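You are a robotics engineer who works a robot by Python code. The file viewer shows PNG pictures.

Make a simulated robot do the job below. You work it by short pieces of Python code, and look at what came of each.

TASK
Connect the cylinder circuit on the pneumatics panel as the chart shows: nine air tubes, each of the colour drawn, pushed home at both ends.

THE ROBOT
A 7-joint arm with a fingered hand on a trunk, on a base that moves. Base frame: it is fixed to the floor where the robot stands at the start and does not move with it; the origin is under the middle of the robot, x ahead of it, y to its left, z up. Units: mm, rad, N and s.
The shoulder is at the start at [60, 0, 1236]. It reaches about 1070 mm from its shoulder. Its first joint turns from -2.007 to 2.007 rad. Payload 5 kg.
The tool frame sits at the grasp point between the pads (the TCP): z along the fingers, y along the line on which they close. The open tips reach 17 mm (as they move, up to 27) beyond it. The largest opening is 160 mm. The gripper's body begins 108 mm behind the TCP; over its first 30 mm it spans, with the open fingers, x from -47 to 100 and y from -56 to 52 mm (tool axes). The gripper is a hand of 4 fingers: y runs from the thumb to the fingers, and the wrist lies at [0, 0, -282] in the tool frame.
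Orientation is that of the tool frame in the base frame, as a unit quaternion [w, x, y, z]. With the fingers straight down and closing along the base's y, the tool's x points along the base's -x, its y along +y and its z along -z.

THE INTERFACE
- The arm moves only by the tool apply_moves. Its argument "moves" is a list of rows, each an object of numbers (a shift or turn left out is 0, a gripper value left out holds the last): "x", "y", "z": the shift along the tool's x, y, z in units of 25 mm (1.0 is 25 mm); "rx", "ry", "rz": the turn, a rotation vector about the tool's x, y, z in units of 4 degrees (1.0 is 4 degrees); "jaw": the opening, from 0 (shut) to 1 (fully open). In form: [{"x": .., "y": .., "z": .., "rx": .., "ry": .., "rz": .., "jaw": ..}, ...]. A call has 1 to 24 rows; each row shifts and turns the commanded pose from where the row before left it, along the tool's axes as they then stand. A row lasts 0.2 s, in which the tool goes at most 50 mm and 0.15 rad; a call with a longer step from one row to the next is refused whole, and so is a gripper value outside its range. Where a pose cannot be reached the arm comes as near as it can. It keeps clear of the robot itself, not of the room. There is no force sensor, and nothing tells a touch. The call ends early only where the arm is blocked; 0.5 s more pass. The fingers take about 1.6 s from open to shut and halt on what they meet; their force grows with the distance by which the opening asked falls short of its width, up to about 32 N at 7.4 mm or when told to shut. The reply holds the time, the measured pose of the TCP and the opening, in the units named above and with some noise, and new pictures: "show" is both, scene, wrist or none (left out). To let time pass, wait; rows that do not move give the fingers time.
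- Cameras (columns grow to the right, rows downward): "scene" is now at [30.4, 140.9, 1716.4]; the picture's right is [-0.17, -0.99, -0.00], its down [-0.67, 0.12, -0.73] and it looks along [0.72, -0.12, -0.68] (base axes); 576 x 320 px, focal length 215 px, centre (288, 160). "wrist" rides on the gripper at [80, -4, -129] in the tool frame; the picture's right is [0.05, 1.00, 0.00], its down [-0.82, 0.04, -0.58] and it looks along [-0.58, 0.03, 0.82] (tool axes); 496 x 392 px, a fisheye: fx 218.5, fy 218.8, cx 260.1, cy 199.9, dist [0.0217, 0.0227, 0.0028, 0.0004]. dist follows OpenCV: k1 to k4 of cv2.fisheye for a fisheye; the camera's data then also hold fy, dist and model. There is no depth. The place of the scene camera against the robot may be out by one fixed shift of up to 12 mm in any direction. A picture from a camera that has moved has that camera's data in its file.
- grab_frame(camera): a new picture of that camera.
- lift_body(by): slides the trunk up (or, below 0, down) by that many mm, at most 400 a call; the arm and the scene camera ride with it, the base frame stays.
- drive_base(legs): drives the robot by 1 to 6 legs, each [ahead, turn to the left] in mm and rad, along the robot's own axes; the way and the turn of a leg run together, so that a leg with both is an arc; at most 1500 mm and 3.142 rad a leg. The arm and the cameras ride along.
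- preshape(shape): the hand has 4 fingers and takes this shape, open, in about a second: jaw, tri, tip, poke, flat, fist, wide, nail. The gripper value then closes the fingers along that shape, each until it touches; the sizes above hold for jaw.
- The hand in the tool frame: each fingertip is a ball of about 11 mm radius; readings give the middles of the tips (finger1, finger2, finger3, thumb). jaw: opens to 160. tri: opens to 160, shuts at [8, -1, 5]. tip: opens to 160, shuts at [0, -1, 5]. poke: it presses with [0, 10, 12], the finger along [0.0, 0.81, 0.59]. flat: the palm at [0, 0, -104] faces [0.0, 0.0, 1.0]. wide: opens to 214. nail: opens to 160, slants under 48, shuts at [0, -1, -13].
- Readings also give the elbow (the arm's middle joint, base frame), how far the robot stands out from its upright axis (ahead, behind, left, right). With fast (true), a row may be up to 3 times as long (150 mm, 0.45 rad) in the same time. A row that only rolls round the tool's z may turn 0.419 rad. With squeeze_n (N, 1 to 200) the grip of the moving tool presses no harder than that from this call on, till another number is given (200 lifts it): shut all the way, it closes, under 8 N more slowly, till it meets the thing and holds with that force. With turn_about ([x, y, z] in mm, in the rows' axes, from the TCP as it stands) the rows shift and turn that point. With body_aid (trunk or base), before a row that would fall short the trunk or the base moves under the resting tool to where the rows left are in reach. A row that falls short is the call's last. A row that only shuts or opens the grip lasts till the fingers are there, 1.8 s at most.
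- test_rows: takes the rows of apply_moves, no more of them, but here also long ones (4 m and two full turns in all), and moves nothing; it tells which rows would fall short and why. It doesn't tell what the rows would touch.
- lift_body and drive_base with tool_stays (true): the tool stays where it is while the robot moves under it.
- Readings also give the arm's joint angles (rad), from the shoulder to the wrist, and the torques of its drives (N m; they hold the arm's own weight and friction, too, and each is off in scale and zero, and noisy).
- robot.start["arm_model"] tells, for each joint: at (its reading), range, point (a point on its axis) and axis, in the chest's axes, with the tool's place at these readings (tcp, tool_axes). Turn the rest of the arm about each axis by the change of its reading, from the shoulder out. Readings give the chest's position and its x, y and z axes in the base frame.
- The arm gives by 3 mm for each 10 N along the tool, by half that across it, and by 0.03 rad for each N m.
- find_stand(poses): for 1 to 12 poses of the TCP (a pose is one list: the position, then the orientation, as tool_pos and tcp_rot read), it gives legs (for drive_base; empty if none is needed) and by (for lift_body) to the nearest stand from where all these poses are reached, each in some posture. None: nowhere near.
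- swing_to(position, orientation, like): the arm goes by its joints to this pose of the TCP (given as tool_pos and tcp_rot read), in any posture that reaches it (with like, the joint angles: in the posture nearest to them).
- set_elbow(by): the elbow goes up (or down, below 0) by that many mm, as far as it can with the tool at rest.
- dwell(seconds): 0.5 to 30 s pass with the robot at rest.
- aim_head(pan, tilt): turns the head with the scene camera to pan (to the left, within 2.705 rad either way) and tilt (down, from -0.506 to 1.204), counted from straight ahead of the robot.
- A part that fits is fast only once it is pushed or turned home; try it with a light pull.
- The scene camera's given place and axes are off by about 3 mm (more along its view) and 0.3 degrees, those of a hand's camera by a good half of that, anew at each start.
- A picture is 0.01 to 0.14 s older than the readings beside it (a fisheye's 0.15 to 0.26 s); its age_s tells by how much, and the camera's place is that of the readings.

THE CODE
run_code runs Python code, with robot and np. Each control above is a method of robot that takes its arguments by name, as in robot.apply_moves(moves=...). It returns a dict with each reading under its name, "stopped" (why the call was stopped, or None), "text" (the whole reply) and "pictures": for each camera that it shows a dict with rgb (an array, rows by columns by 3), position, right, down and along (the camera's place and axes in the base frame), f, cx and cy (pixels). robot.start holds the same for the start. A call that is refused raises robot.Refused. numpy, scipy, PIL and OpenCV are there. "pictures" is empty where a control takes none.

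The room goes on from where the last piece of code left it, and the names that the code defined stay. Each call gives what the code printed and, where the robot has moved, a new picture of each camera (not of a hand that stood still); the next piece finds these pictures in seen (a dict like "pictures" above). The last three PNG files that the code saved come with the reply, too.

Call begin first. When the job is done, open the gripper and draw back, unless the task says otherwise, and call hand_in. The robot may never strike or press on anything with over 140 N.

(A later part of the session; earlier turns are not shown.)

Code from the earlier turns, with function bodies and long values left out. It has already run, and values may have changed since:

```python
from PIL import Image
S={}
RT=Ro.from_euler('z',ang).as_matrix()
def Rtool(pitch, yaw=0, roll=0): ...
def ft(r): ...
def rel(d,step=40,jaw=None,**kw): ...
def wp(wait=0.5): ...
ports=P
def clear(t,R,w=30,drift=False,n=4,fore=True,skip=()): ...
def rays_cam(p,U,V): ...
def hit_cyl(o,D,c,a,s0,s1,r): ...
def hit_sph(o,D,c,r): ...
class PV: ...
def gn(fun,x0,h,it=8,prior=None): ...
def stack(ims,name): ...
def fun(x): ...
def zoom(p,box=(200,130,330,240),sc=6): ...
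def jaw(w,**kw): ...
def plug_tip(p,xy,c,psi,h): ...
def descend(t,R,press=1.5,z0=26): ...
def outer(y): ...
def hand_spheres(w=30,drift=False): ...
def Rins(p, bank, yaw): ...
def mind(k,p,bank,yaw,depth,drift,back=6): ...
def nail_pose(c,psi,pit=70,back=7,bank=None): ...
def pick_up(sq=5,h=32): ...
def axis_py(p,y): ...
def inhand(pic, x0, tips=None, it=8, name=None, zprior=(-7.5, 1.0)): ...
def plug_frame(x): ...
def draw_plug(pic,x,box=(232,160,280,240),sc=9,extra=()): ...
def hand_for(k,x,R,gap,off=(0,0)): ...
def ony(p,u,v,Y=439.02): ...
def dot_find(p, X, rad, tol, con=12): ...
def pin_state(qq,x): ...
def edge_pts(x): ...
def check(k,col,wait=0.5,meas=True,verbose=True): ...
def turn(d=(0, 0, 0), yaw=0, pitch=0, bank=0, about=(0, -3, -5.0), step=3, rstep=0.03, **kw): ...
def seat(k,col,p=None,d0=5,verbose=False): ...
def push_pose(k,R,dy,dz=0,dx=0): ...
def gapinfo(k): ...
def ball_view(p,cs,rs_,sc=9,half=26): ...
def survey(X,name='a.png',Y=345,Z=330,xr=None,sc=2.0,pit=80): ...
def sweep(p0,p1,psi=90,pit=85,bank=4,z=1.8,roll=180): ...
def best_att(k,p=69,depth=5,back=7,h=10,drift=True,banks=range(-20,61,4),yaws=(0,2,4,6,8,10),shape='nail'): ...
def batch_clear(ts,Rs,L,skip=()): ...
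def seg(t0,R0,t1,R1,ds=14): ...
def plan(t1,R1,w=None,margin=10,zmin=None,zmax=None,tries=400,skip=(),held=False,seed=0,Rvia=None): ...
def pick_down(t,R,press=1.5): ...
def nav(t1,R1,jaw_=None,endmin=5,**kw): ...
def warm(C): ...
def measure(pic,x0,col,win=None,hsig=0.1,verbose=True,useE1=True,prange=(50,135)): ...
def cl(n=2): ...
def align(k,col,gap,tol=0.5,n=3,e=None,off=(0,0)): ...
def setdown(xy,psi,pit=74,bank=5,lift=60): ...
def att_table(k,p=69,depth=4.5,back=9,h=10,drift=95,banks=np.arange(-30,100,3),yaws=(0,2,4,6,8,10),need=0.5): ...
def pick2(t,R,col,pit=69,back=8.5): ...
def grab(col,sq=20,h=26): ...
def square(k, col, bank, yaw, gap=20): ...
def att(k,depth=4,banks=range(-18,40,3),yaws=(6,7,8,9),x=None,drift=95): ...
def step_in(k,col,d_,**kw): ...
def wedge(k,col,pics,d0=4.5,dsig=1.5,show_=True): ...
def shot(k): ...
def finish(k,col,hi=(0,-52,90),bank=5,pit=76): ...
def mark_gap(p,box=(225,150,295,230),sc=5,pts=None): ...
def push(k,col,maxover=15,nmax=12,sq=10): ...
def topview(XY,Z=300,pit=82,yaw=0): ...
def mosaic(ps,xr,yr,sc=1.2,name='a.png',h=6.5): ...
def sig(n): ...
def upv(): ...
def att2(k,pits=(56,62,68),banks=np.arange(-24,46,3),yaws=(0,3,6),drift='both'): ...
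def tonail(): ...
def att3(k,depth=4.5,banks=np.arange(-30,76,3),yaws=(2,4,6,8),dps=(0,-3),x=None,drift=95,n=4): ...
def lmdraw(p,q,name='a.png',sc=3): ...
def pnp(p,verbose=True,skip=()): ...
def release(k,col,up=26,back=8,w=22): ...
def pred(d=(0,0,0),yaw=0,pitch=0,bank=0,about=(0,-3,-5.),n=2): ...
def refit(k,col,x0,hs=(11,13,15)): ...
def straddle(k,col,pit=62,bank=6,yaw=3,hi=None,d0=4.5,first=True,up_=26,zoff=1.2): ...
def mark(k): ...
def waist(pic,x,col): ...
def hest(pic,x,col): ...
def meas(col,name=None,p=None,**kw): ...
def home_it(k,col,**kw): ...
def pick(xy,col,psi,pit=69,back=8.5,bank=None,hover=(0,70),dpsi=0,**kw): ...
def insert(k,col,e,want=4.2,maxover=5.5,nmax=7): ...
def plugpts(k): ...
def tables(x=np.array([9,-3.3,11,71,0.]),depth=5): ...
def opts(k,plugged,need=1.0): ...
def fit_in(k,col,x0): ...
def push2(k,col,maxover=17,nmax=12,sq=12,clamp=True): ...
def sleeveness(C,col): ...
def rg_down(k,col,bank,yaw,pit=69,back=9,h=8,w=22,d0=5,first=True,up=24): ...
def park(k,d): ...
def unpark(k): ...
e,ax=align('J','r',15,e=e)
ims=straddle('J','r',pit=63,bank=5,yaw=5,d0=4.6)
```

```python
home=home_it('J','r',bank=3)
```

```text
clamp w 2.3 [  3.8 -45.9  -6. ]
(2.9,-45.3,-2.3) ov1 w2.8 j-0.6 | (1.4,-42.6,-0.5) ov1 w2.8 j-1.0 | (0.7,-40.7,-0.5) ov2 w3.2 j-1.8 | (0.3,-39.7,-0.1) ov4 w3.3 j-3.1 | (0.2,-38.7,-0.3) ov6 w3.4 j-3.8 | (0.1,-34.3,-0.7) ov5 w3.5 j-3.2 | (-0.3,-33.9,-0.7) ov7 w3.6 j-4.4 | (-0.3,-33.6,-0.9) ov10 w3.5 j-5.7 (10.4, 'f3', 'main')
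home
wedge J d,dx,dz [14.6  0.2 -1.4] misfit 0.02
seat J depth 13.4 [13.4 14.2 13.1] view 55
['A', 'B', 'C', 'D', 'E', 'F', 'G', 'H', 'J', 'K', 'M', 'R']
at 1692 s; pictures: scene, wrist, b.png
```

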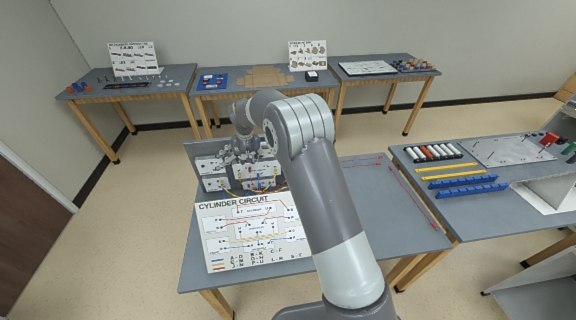

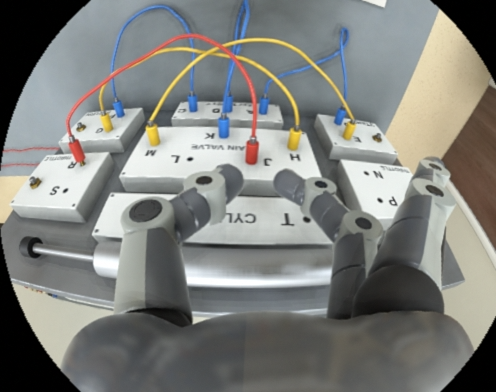

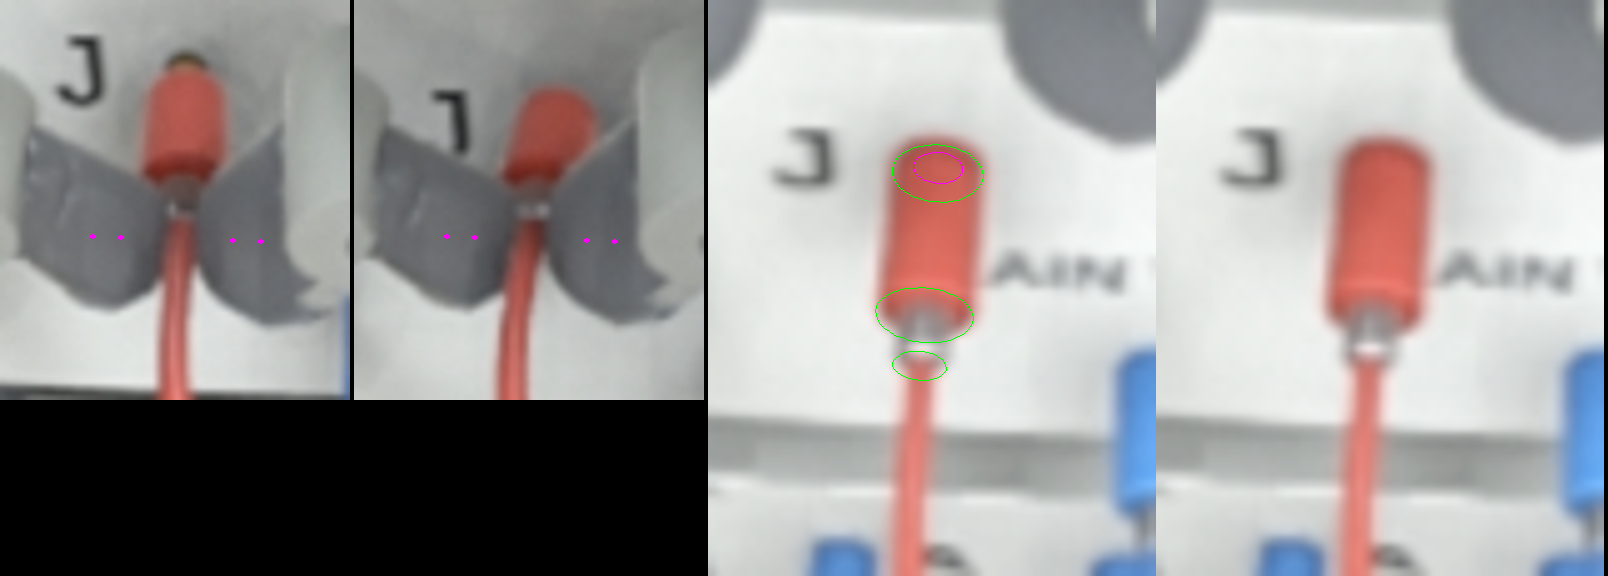

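```python
nav([500,350,300],Rtool(76,0,180),step=20); tonail(); jaw(22)
R=Rins(69,58,6.5); u=RT.T@R@np.array([-np.cos(np.radians(71)),0,-np.sin(np.radians(71))]); x=np.array([9,-2,8,71,0.])
nav(hand_for('R',x,R,-6.5)+u*50+[0,-22,0],R,step=15,rstep=0.08); unpark('R')
s=shot('R'); z,m=wedge('R','r',[s],d0=6.5,dsig=3); stack(S['wim'],'a.png'); print(S['r']['joint angles'])
```

```text
wedge R d,dx,dz [ 6.5 -2.6 -2.6] misfit 0.02
[0.813, 1.107, 0.595, 1.422, 0.417, 1.103, -2.77]
at 1703 s; pictures: scene, wrist, a.png
```

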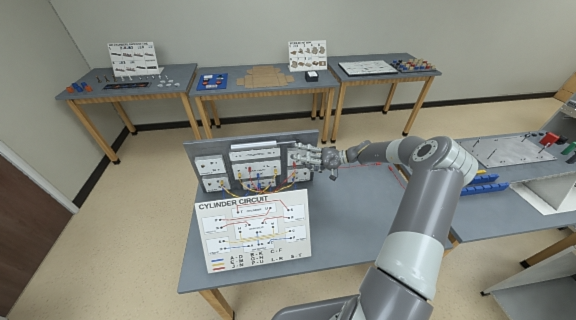

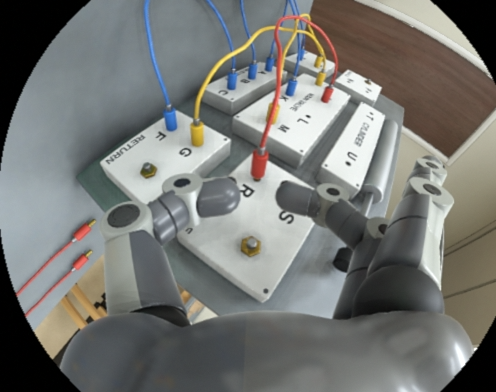

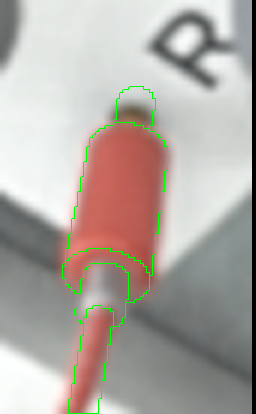

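```python
for pt in(66,72,78):
    print('pitch',pt); att3('N',depth=6.5,banks=np.arange(30,84,3),yaws=(0,2,4),dps=(0,),x=np.array([8.5,-3,12,pt,0.]))
for pit in(60,63,66):
    x=np.array([9.5,-2,8,pit+6,0.])
    for b in(56,58,60):
        R=Rins(pit,b,6); t=hand_for('R',x,R,-6.5,off=(-1.4,-1.4)); print(pit,b,[clear(t,R,w,dr,n=1)[0][::2] for w,dr in((22,False),(7,110),(7,102),(7,95))])
```

```text
pitch 66
N dp 0 yaw 0 [(69, 9.0), (66, 8.7), (63, 7.4), (60, 6.8)] [(9.0, 'th', 'ferH'), (9.5, 'palm', 'ferJ')]
N dp 0 yaw 2 [(66, 7.1), (69, 6.5), (63, 5.4), (57, 4.6)] [(7.1, 'th', 'ferH'), (8.7, 'th', 'plugH')]
N dp 0 yaw 4 [(66, 5.1), (69, 4.0), (63, 3.6), (60, 2.4)] [(5.1, 'th', 'ferH'), (6.8, 'th', 'plugH')]
pitch 72
N dp 0 yaw 0 [(66, 6.0), (63, 4.7), (60, 4.4), (69, 3.9)] [(6.0, 'th', 'ferH'), (7.4, 'th', 'plugH')]
N dp 0 yaw 2 [(66, 4.2), (63, 2.9), (57, 2.6), (60, 2.3)] [(4.2, 'th', 'ferH'), (5.5, 'th', 'plugH')]
N dp 0 yaw 4 [(66, 1.7), (63, 1.4), (57, 0.7), (60, 0.5)] [(1.7, 'th', 'ferH'), (3.7, 'th', 'plugH')]
pitch 78
N dp 0 yaw 0 [(60, 1.1), (57, 0.8), (63, -0.0), (66, -0.1)] [(1.1, 'f3', 'cyl'), (2.5, 'th', 'ferH')]
N dp 0 yaw 2 [(66, 1.4), (63, 1.3), (60, 0.9), (57, 0.7)] [(1.4, 'f3', 'cyl'), (1.7, 'th', 'ferH')]
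N dp 0 yaw 4 [(66, -0.4), (63, -0.5), (57, -0.7), (60, -1.2)] [(-0.4, 'th', 'ferH'), (0.6, 'th', 'plugH')]
60 56 [(7.3, 'cylb'), (0.3, 'cylb'), (2.0, 'cylb'), (3.3, 'cyl')]
60 58 [(7.3, 'cylb'), (0.1, 'cylb'), (0.7, 'cylb'), (5.8, 'cylb')]
60 60 [(7.3, 'cylb'), (0.1, 'cylb'), (-0.4, 'cylb'), (4.3, 'cylb')]
63 56 [(6.5, 'cylb'), (0.1, 'cylb'), (2.6, 'cyl'), (2.0, 'cyl')]
63 58 [(6.5, 'cylb'), (-0.1, 'cylb'), (1.3, 'cylb'), (4.6, 'cyl')]
63 60 [(6.5, 'cylb'), (-0.2, 'cylb'), (0.1, 'cylb'), (5.2, 'cylb')]
66 56 [(5.7, 'cylb'), (0.2, 'cylb'), (1.4, 'cyl'), (0.7, 'cyl')]
66 58 [(5.7, 'cylb'), (-0.3, 'cylb'), (2.0, 'cylb'), (3.2, 'cyl')]
66 60 [(5.7, 'cylb'), (-0.4, 'cylb'), (0.7, 'cylb'), (5.9, 'cyl')]
at 1703 s; pictures: none, as the robot has not moved
```

```python
ims=rg_down('R','r',57,7,pit=61,back=10,h=7.5,d0=6.5); stack(ims,'a.png')
```

```text
wedge R d,dx,dz [ 7.7 -3.  -2.8] misfit 0.02
move [-15.4   6.7  -7.3] [(7.6, 'f3', 'cylb'), (12.7, 'th', 'thrR')]
move [-7.9 -1.1 -6.2] [(7.3, 'f3', 'cylb'), (14.1, 'thtip', 'thrR')]
err [-0.3  0.  -0.6] [(7.3, 'f3', 'cylb'), (14.1, 'thtip', 'thrR')]
plug in hand [ 9.6 -1.2  7.5 68.6 -5.6] res [ 0.  -0.2  0.6 -0.4] w 7.3 20.4
at 1710 s; pictures: scene, wrist, a.png
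```

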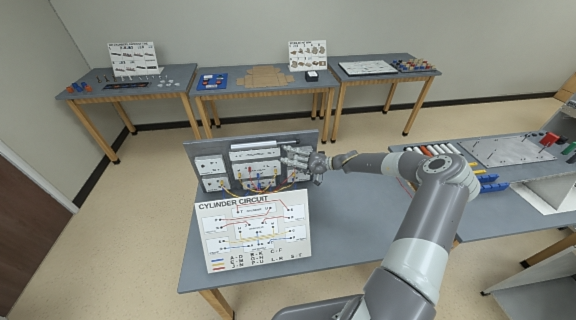

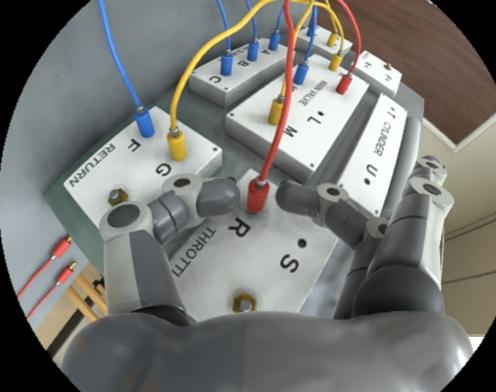

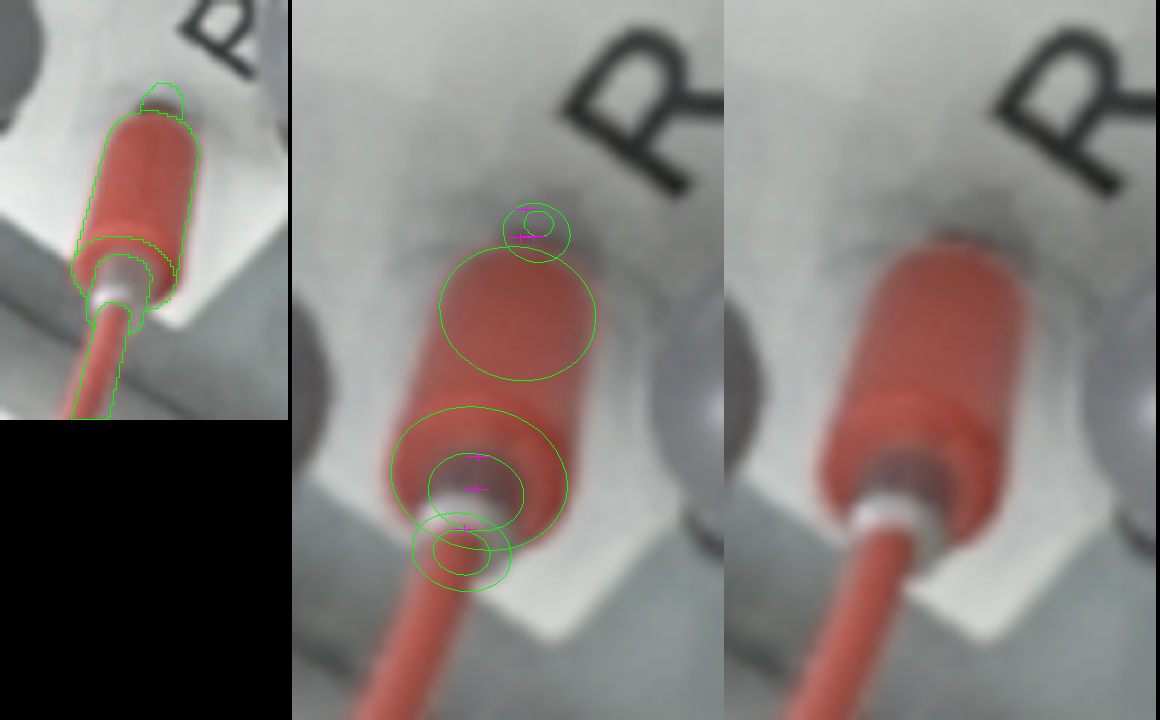

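```python
ty=RT.T@S['R'][:,1]; rel(ty*0.8,step=2)
j0=np.array(S['r']['joint torques']); jaw(0,squeeze_n=5); S['drift']=True; jaw(0,squeeze_n=14); robot.dwell(seconds=0.8); shot('R'); print(ft(S['r']),np.round(np.array(S['r']['joint torques'])-j0,1),cl())
im0=refit('R','r',S['x'],hs=(9,))
ims=[im0[:,432:]]
for d in (3,5,8):
    turn(np.array([-0.07,-1,-0.07])*d,step=2); shot('R'); print(ft(S['r']),np.round(np.array(S['r']['joint torques'])-j0,1)); ims.append(refit('R','r',S['x'],hs=(9,))[:,432:])
stack(ims,'a.png')
```

```text
(1713.6, 6.9, [[30, 96, 3], [0, 12, -12], [-30, 94, 5], [1, -18, -14]]) [ 1.4 -0.6 -0.3  0.3 -0.  -0.   0. ] [(3.4, 'f3', 'cylb'), (4.2, 'f3', 'cyl')]
9 [12.2 -2.4  9.  68.3 -3.9] tip [-0.6 10.6  0.9] at face [-1.3  0.  -0.3] [-4.2  6.6]
[-4.28, -27.84, 12.15, -5.58, 1.25, 0.81, -0.09] 6.9 [(3.4, 'f3', 'cylb'), (4.2, 'f3', 'cyl')]
(1714.7, 6.3, [[30, 95, 4], [0, 12, -12], [-30, 95, 6], [1, -18, -14]]) [ 1.4  0.5 -2.2  1.8 -0.5  0.6  0.1]
9 [12.2 -2.6  9.  68.3 -3.5] tip [-0.7  9.6  1. ] at face [-1.3  0.  -0.2] [-4.1  7. ]
[-4.29, -26.8, 10.26, -4.11, 0.78, 1.49, 0.01] 6.3 [(3.9, 'f3', 'cylb'), (4.6, 'f3', 'cyl')]
(1716.2, 6.4, [[30, 95, 4], [0, 12, -12], [-30, 95, 6], [1, -18, -14]]) [ 1.3  0.4 -0.6  0.1 -0.   0.   0. ]
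9 [11.6 -2.6  9.  68.4 -4.5] tip [-0.5  1.6  0.1] at face [-0.7  0.  -0.1] [-4.7  6.2]
[-4.33, -26.85, 11.91, -5.82, 1.28, 0.85, -0.11] 6.4 [(8.9, 'f3', 'cylb'), (9.1, 'f3', 'cyl')]
(1718.0, 6.3, [[30, 95, 4], [0, 12, -12], [-30, 95, 6], [1, -18, -14]]) [ 1.4  0.5 -1.   0.6  0.1 -0.1  0. ]
9 [11.6 -2.5  9.  67.8 -4.4] tip [-1.8 -6.8 -0.6] at face [-1.3  0.   0.1] [-4.2  6. ]
[-4.25, -26.76, 11.48, -5.29, 1.43, 0.78, -0.09] 6.3 [(15.5, 'f3', 'cyl'), (16.1, 'f3', 'cylb')]
at 1718 s; pictures: scene, wrist, a.png
```

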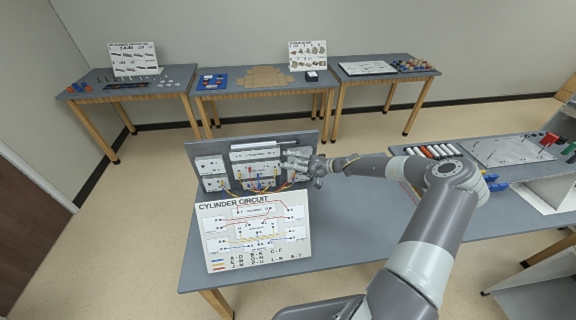

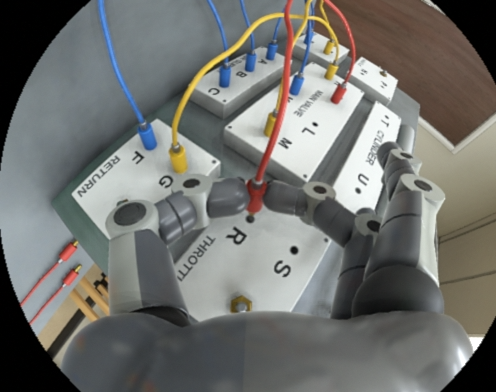

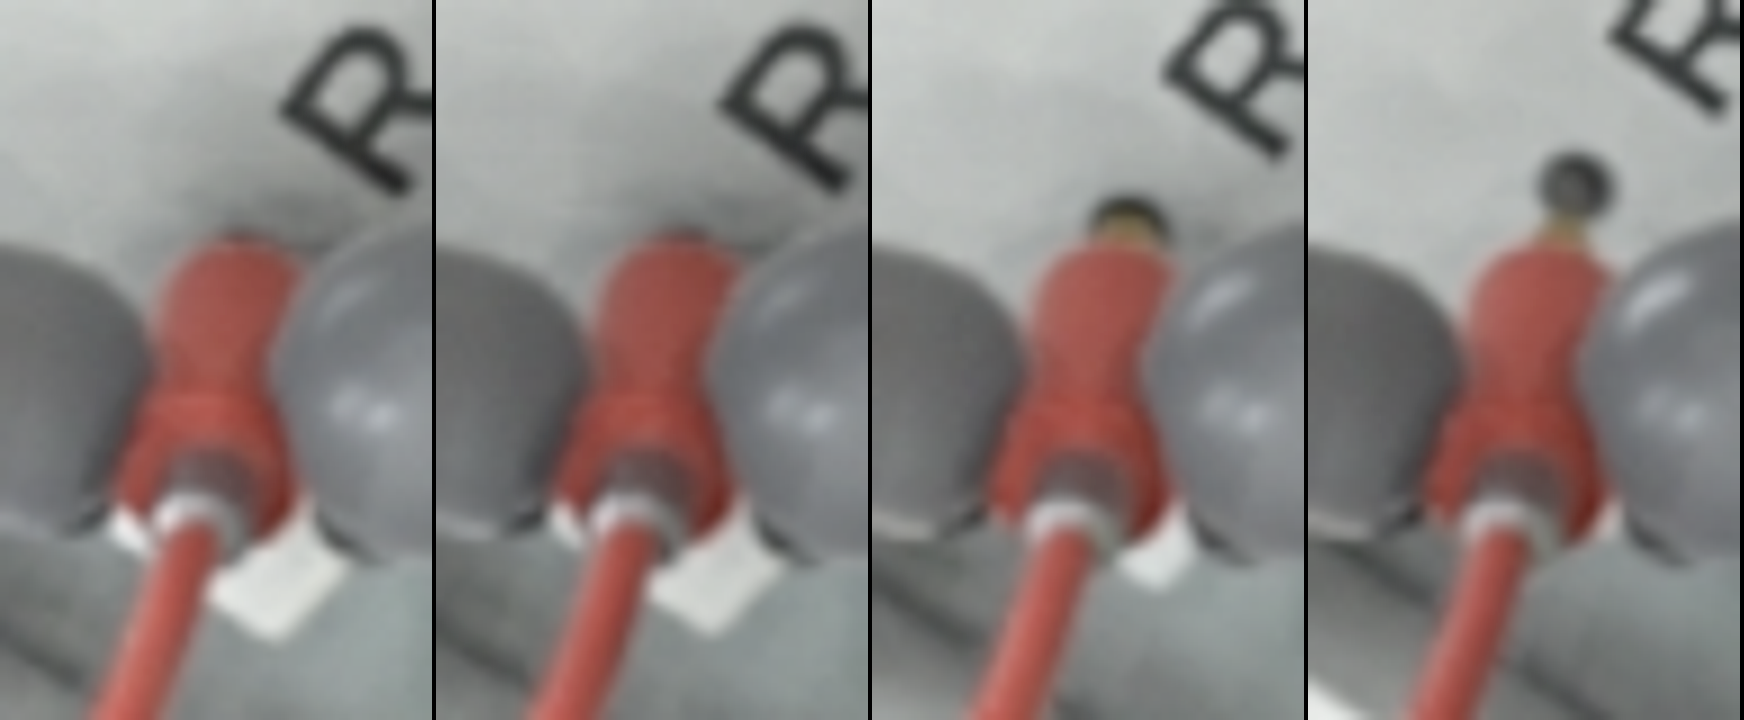

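```python
jaw(0,squeeze_n=22); robot.dwell(seconds=1.0); S['x']=np.array([11.6,-2.5,9,67.8,-4.4]); im=meas('r',prange=(58,85)); Image.fromarray(im).save('a.png'); print(ft(S['r']))
att3('N',depth=6.5,banks=np.arange(45,84,3),yaws=(0,2,4,6),dps=(0,),x=np.array([10.5,-3,11,69,0.]))
```

```text
waist 7.8 h 9.4 width 5.2
plug in hand [11.6 -2.2  9.4 66.8 -3.2] res [ 0.2 -2.4  1.1 -0.5] w 6.7 21.3
(1720.1, 5.2, [[30, 95, 4], [1, 12, -12], [-30, 95, 6], [-1, -17, -14]])
N dp 0 yaw 0 [(66, 9.0), (63, 7.6), (69, 7.3), (60, 5.6)] [(9.0, 'th', 'ferH'), (9.8, 'f3', 'thrL')]
N dp 0 yaw 2 [(66, 7.3), (63, 5.6), (69, 5.2), (60, 4.7)] [(7.3, 'th', 'ferH'), (9.0, 'th', 'plugH')]
N dp 0 yaw 4 [(66, 4.6), (63, 3.8), (69, 3.0), (60, 2.6)] [(4.6, 'th', 'ferH'), (7.1, 'th', 'plugH')]
N dp 0 yaw 6 [(63, 2.3), (66, 2.0), (54, 1.1), (69, 0.9)] [(2.3, 'th', 'ferH'), (3.3, 'th', 'plugH')]
at 1720 s; pictures: scene, wrist, a.png
```

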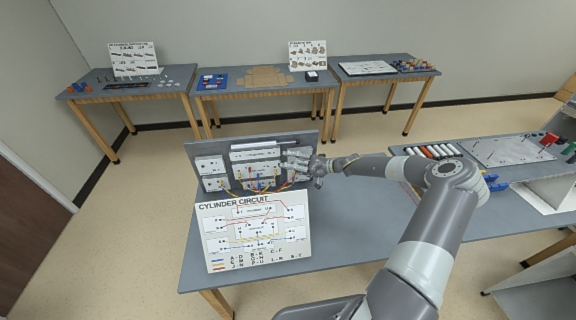

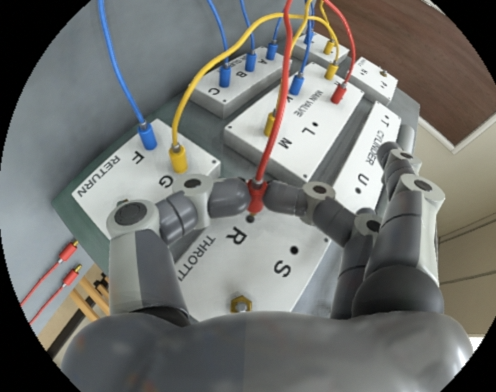

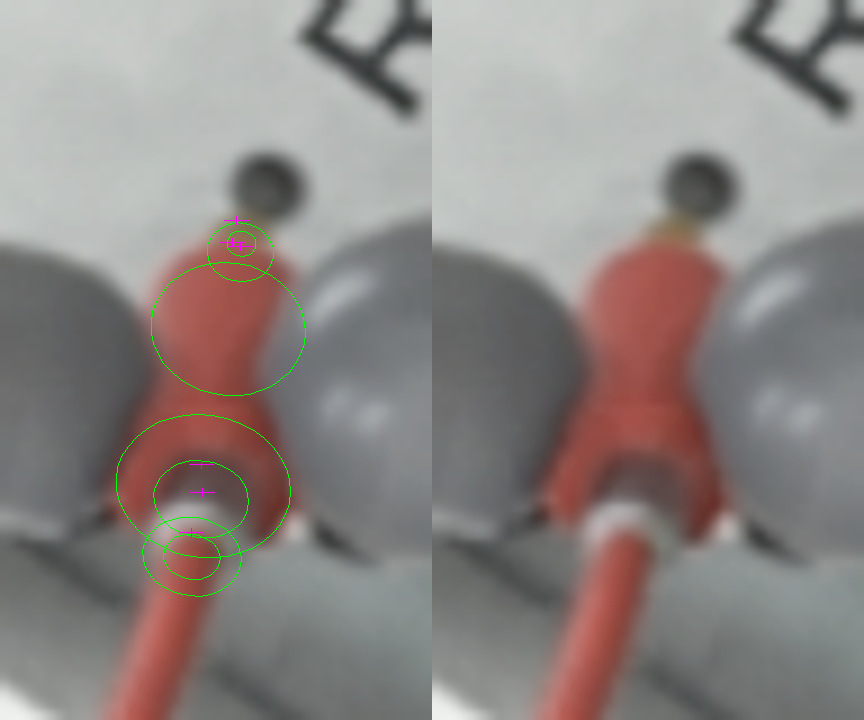

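```python
turn([0,-22,0],step=6); nav([510,368,250],Rins(64,30,0),step=12,rstep=0.06,held=True)
nav([330,368,255],Rins(64,30,0),step=12,rstep=0.06,held=True); p1=wp()
nav([185,368,235],Rins(66,45,0),step=12,rstep=0.06,held=True); p2=wp()
Image.fromarray(np.hstack([p1['rgb'][::-1,::-1],p2['rgb'][::-1,::-1]])).resize((1488,588)).save('a.png'); print(ft(S['r']),S['r']['joint angles'])
im=meas('r',prange=(58,88)); Image.fromarray(im).save('b.png')
```

```text
(1731.2, 4.5, [[30, 95, 4], [1, 12, -12], [-30, 95, 4], [-1, -17, -14]]) [0.337, 0.927, 0.84, 1.756, 0.501, 0.082, -1.876]
waist 7.5 h 10.0 width 4.3
plug in hand [ 9.8 -2.8 10.  70.4 -1. ] res [ 0.3 -2.9  0.1  0.1] w 6.4 21.7
at 1733 s; pictures: scene, wrist, a.png, b.png
```

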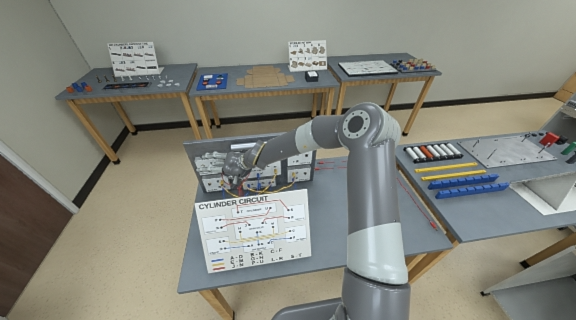

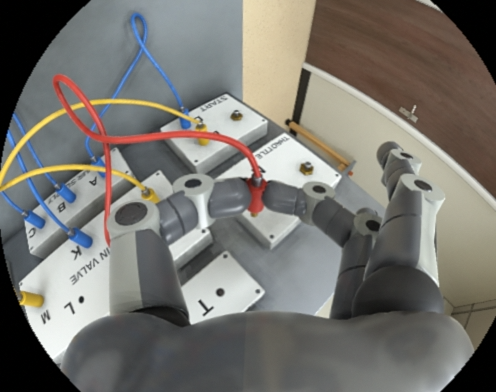

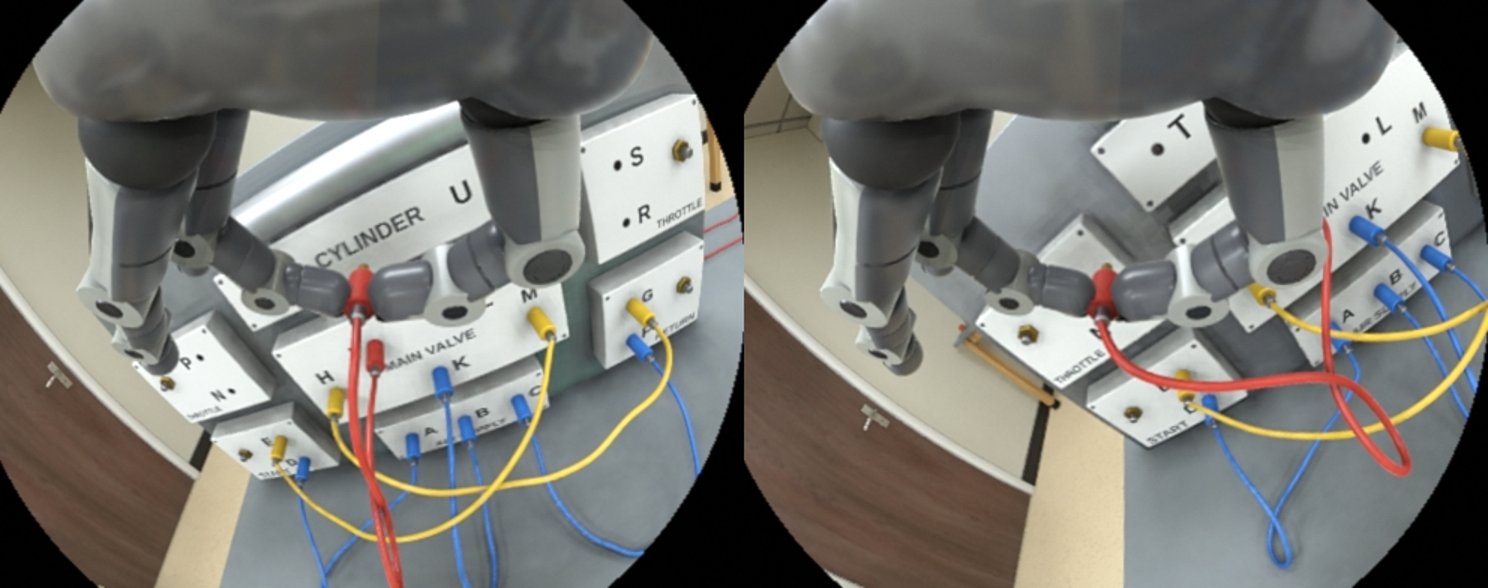

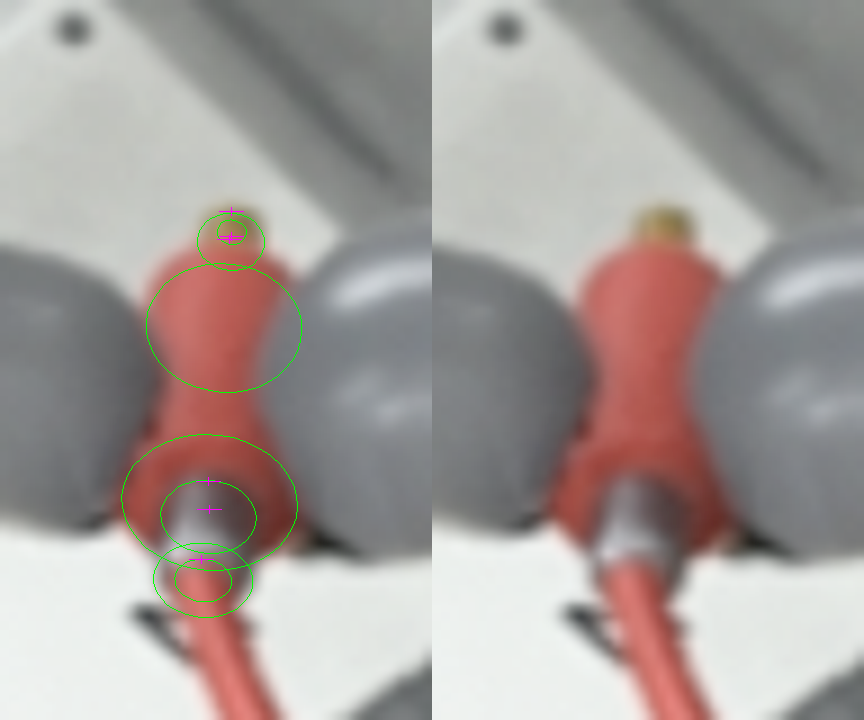

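```python
dh=11.7-S['x'][2]; S['h']=11.7; S['x'][0]+=1.1*dh; S['x'][2]=11.7
e,ax=square('N','r',65,2+S['x'][4],gap=26); e,ax=align('N','r',15,e=e); Image.fromarray(S['im']).save('a.png'); print(S['r']['joint angles'],S['nlm'])
for d in(15,18,21,22.5): print(d,pred([0,d,0],n=3))
```

```text
tip-port [  3.94 -27.66   0.33] axis yaw,up [-4.6  3.9] (3.9, [[30, 95, 4], [1, 12, -11], [-30, 95, 4], [-1, -17, -14]]) [-5.01, -26.77, 15.92, -2.31, 0.69, 0.46, -0.03]
  tip-port [  0.22 -14.84   0.2 ] axis yaw,up [-5.3  3.7] (3.9, [[30, 95, 4], [1, 12, -11], [-30, 95, 4], [-1, -17, -14]]) [-5.15, -26.48, 15.42, -2.86, 0.85, 0.5, -0.12]
x [ 8.7 -2.6 11.7 76.6 -0.5] [(16.3, 'f3', 'thrL'), (21.7, 'th', 'ferH')]
[0.485, 1.433, 1.094, 1.553, 0.426, 0.232, -2.218] 6
15 [(8.4, 'f3', 'thrL'), (11.7, 'th', 'ferH'), (14.1, 'th', 'plugH')]
18 [(7.8, 'f3', 'thrL'), (9.9, 'th', 'ferH'), (12.1, 'th', 'plugH')]
21 [(7.7, 'f3', 'thrL'), (8.0, 'th', 'ferH'), (10.2, 'th', 'plugH')]
22.5 [(7.2, 'th', 'ferH'), (7.7, 'f3', 'thrL'), (9.4, 'th', 'plugH')]
at 1740 s; pictures: scene, wrist, a.png
```

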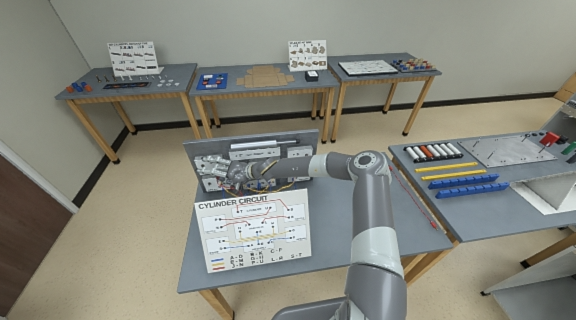

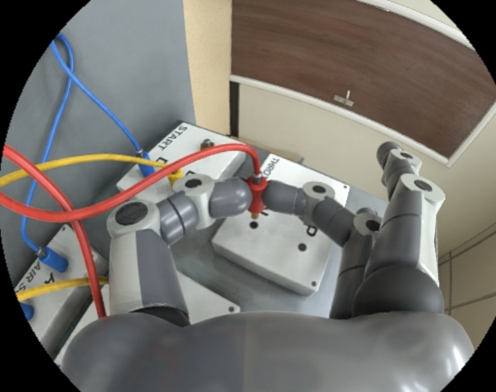

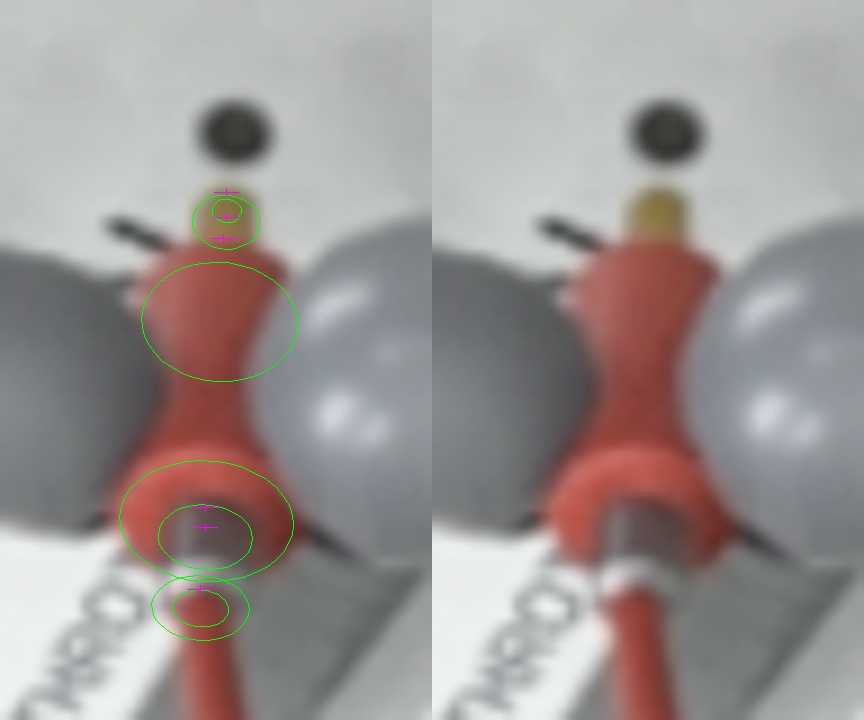

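```python
att3('N',depth=6.5,banks=np.arange(54,76,2),yaws=(0,2),dps=(0,))
e,ax=square('N','r',63,1.5+S['x'][4],gap=18); e,ax=align('N','r',15,e=e); Image.fromarray(S['im']).save('a.png'); print(S['r']['joint angles'],S['nlm'])
for d in(15,18,21,22.5): print(d,pred([0,d,0],n=3))
```

```text
N dp 0 yaw 0 [(60, 3.0), (62, 2.4), (64, 2.0), (66, 2.0)] [(3.0, 'th', 'ferH'), (3.2, 'f3', 'cyl')]
N dp 0 yaw 2 [(64, 2.2), (66, 2.2), (58, 1.5), (62, 1.5)] [(2.2, 'th', 'ferH'), (2.5, 'th', 'plugH')]
  tip-port [  1.55 -16.87   1.11] axis yaw,up [0.5 1.8] (3.9, [[30, 95, 4], [1, 12, -11], [-30, 95, 4], [-1, -17, -14]]) [-4.61, -28.14, 14.04, -5.2, 1.18, 0.48, -0.09]
  tip-port [ -0.38 -15.38  -0.11] axis yaw,up [0.5 1.7] (3.9, [[30, 95, 4], [1, 12, -11], [-30, 95, 4], [-1, -17, -14]]) [-3.84, -28.65, 13.82, -5.16, 1.14, 0.43, -0.12]
x [ 8.6 -2.7 11.7 76.8 -0.2] [(14.8, 'th', 'ferH'), (15.7, 'f3', 'thrL')]
[0.407, 1.337, 0.976, 1.459, 0.363, 0.452, -2.173] 8
15 [(4.9, 'th', 'ferH'), (6.9, 'f3', 'thrL'), (7.0, 'th', 'plugH')]
18 [(3.6, 'th', 'ferH'), (5.1, 'th', 'plugH'), (6.1, 'f3', 'thrL')]
21 [(2.7, 'th', 'ferH'), (3.3, 'th', 'plugH'), (4.7, 'f3', 'cyl')]
22.5 [(2.4, 'th', 'ferH'), (2.5, 'th', 'plugH'), (3.2, 'f3', 'cyl')]
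at 1742 s; pictures: scene, wrist, a.png
```

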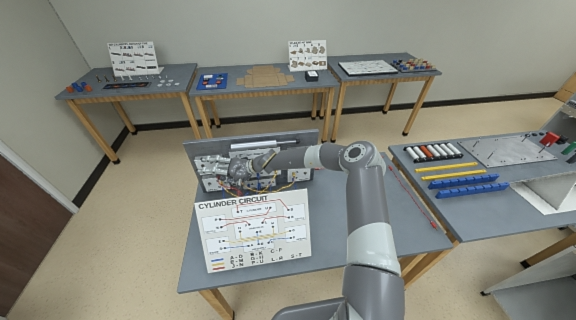

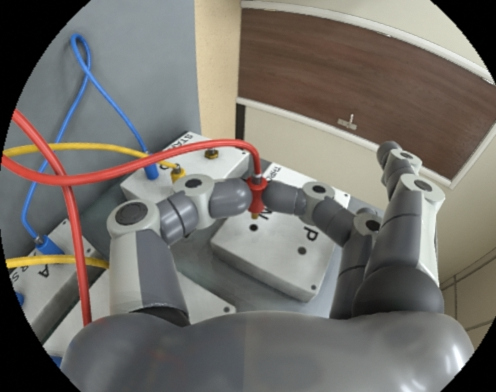

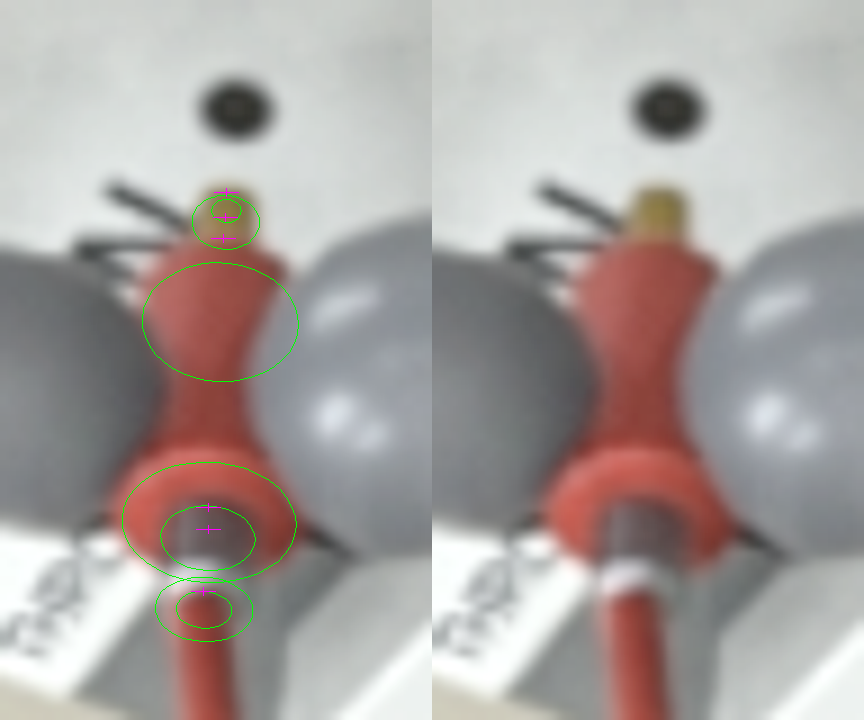

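```python
ims=insert('N','r',e,want=8.5,nmax=4); stack(ims[-6:],'a.png')
```

```text
[ 0.8 -4.4 -0.2]
[ 0.2 -1.5  0.2]
[0.6 0.5 0.1] ov0.5 j6 0.1 w3.8 | d 4.4 tilt 6.4 x[11.1 -2.8 15.3 83.  -0.5] (3.6, 'th', 'ferH') yw0
[0.8 1.7 0.9] ov1.6 j6 -0.6 w3.8 | d 7.3 tilt 8.8 x[12.  -2.7 17.7 85.4 -0.8] (3.1, 'th', 'ferH') yw0
[1.  1.9 1.3] ov3.8 j6 -1.3 w3.8 | d 7.9 tilt 8.8 x[12.2 -2.7 18.1 85.5 -1.2] (2.8, 'th', 'ferH') yw0
[0.9 2.3 1.8] ov5.7 j6 -2.0 w3.8 | d 8.1 tilt 9.6 x[11.9 -2.9 18.5 86.1 -1.5] (3.0, 'th', 'ferH') yw0
at 1750 s; pictures: scene, wrist, a.png
```

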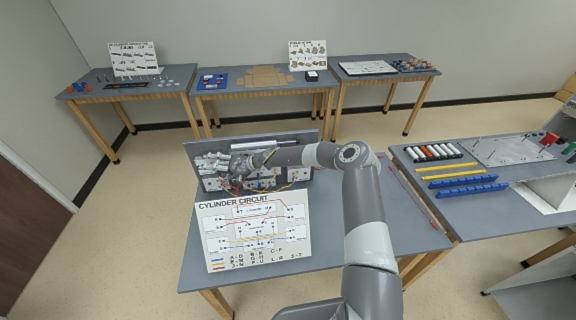

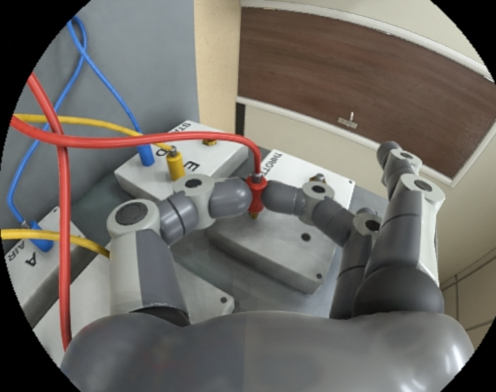

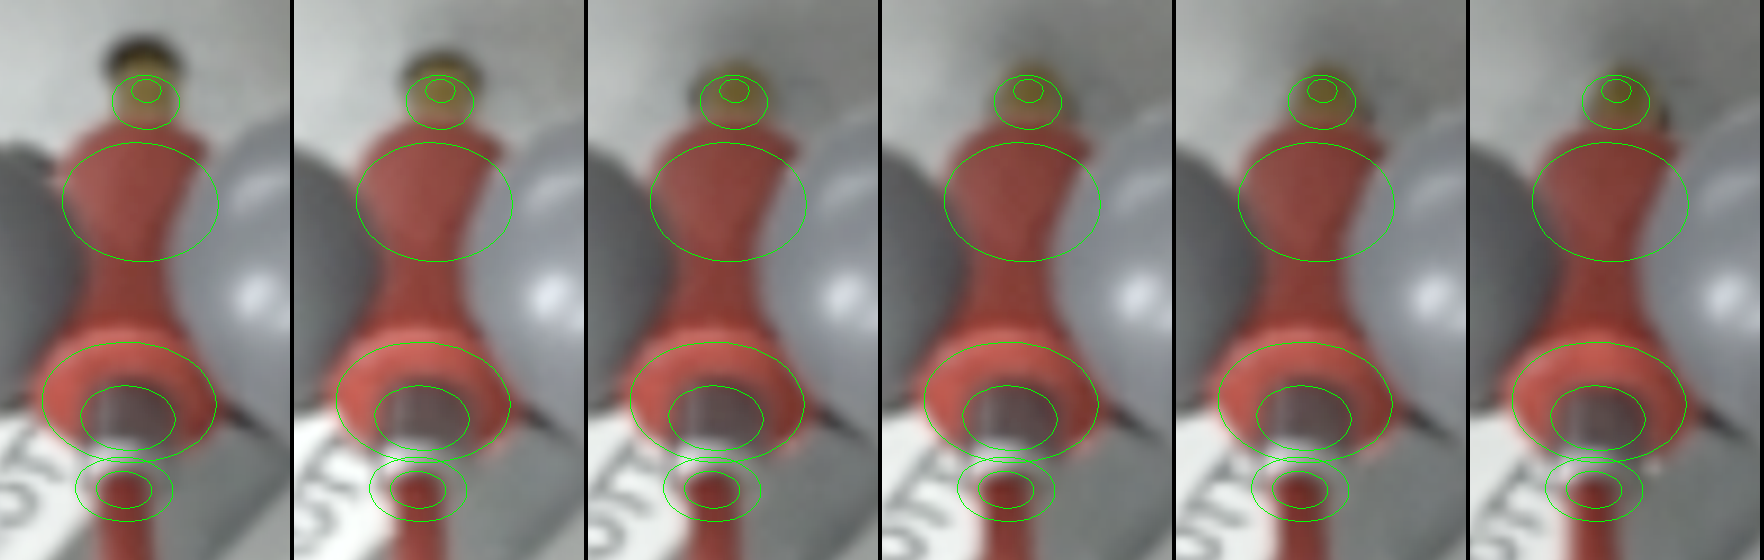

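```python
turn([0,-S['over']-9,0],step=3); S['h']=10.2; S['x']=np.array([7,-2.7,10.2,76,-0.2])
e,ax=align('N','r',10); print(hest(S['pic'],S['x'],'r')); im0=S['im']
u=upv(); ims=[]
for g in(5,2):
    turn(np.array([0,-g,0])-e,step=1.5); e,ax=check('N','r',verbose=False); ims.append(S['im'][:,432:])
stack([im0]+ims,'a.png')
```

```text
tip-port [ 6.41 -9.85  2.9 ] axis yaw,up [-2.7  2.5] (3.7, [[30, 95, 4], [1, 12, -11], [-30, 95, 4], [-1, -17, -14]]) [-4.13, -28.47, 12.92, -5.14, 1.15, 0.48, -0.12]
  tip-port [ -1.05 -10.14  -0.84] axis yaw,up [-0.2  1.2] (3.7, [[30, 95, 4], [1, 12, -11], [-30, 95, 4], [-1, -17, -14]]) [-4.61, -29.33, 13.53, -5.31, 1.18, 0.45, -0.22]
  tip-port [ -1.09 -10.09   0.13] axis yaw,up [-0.2  1. ] (3.7, [[30, 95, 4], [1, 12, -11], [-30, 95, 4], [-1, -17, -14]]) [-5.04, -28.6, 13.23, -5.13, 1.25, 0.46, -0.06]
  tip-port [  0.96 -10.26  -0.09] axis yaw,up [-0.5  1.1] (3.7, [[30, 95, 4], [1, 12, -11], [-30, 95, 4], [-1, -17, -14]]) [-4.3, -29.45, 13.8, -5.39, 1.14, 0.48, -0.05]
x [ 6.4 -3.  10.2 77.5 -1.2] [(10.0, 'th', 'ferH'), (10.6, 'f3', 'thrL')]
waist 5.9 h 12.1 width 3.7
12.073333333333332
  tip-port [ 2.41 -3.79  1.01] axis yaw,up [-5.   3.4] (3.7, [[30, 95, 4], [1, 12, -11], [-30, 95, 4], [-1, -17, -14]]) [-3.95, -29.01, 13.7, -4.99, 1.23, 0.47, -0.06]
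  tip-port [ 0.91 -1.96  0.51] axis yaw,up [-6.1  3.4] (3.7, [[30, 95, 4], [1, 12, -11], [-30, 95, 4], [-1, -17, -14]]) [-5.65, -29.17, 13.36, -5.18, 1.16, 0.35, -0.05]
at 1759 s; pictures: scene, wrist, a.png
```

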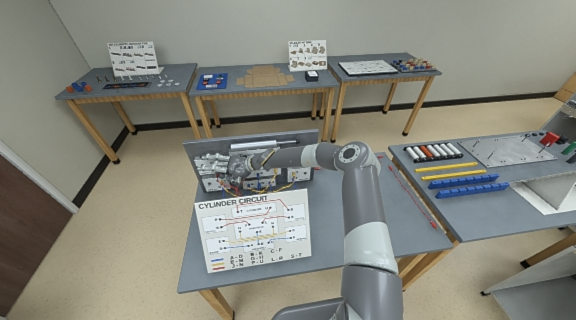

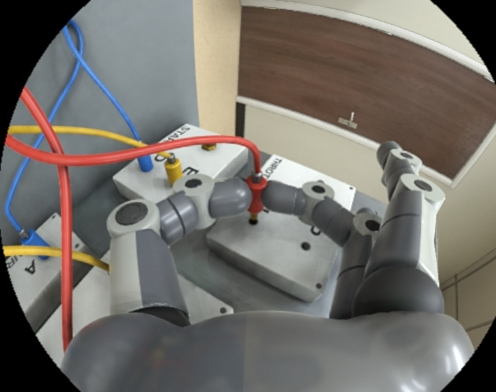

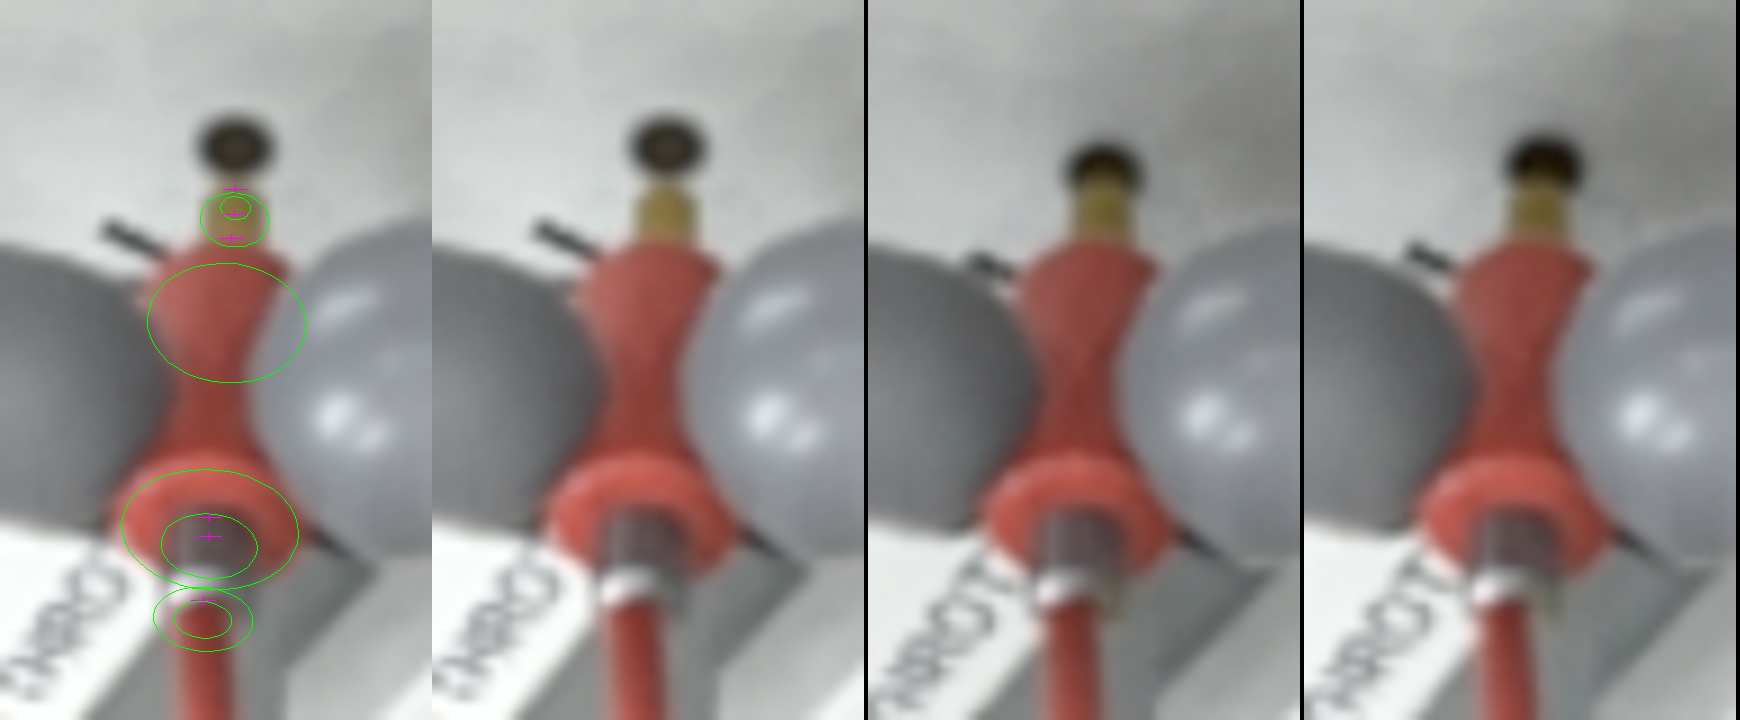

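```python
S['h']=10.8; S['x']=np.array([7.05,-3,10.8,77.9,-1.2])
def epos(k):
    shot(k); tip,ax=pin_state(S['qq'],S['x']); return tip-ports[k]
def strip(): return draw_plug(S['pic'],S['x'])[100:660,80+432:370+432]
e=epos('N'); print(np.round(e,1)); ims=[strip()]
for g in(-1.5,-1.0):
    turn(np.array([0,g,0])-e*[0.8,1,0.8],step=1.5); e=epos('N'); print(np.round(e,1)); ims.append(strip())
stack(ims,'a.png')
```

```text
[-2.7 -1.9 -0.9]
[-1.1 -1.2 -0.8]
[ 0.1 -1.  -0.1]
at 1762 s; pictures: scene, wrist, a.png
```

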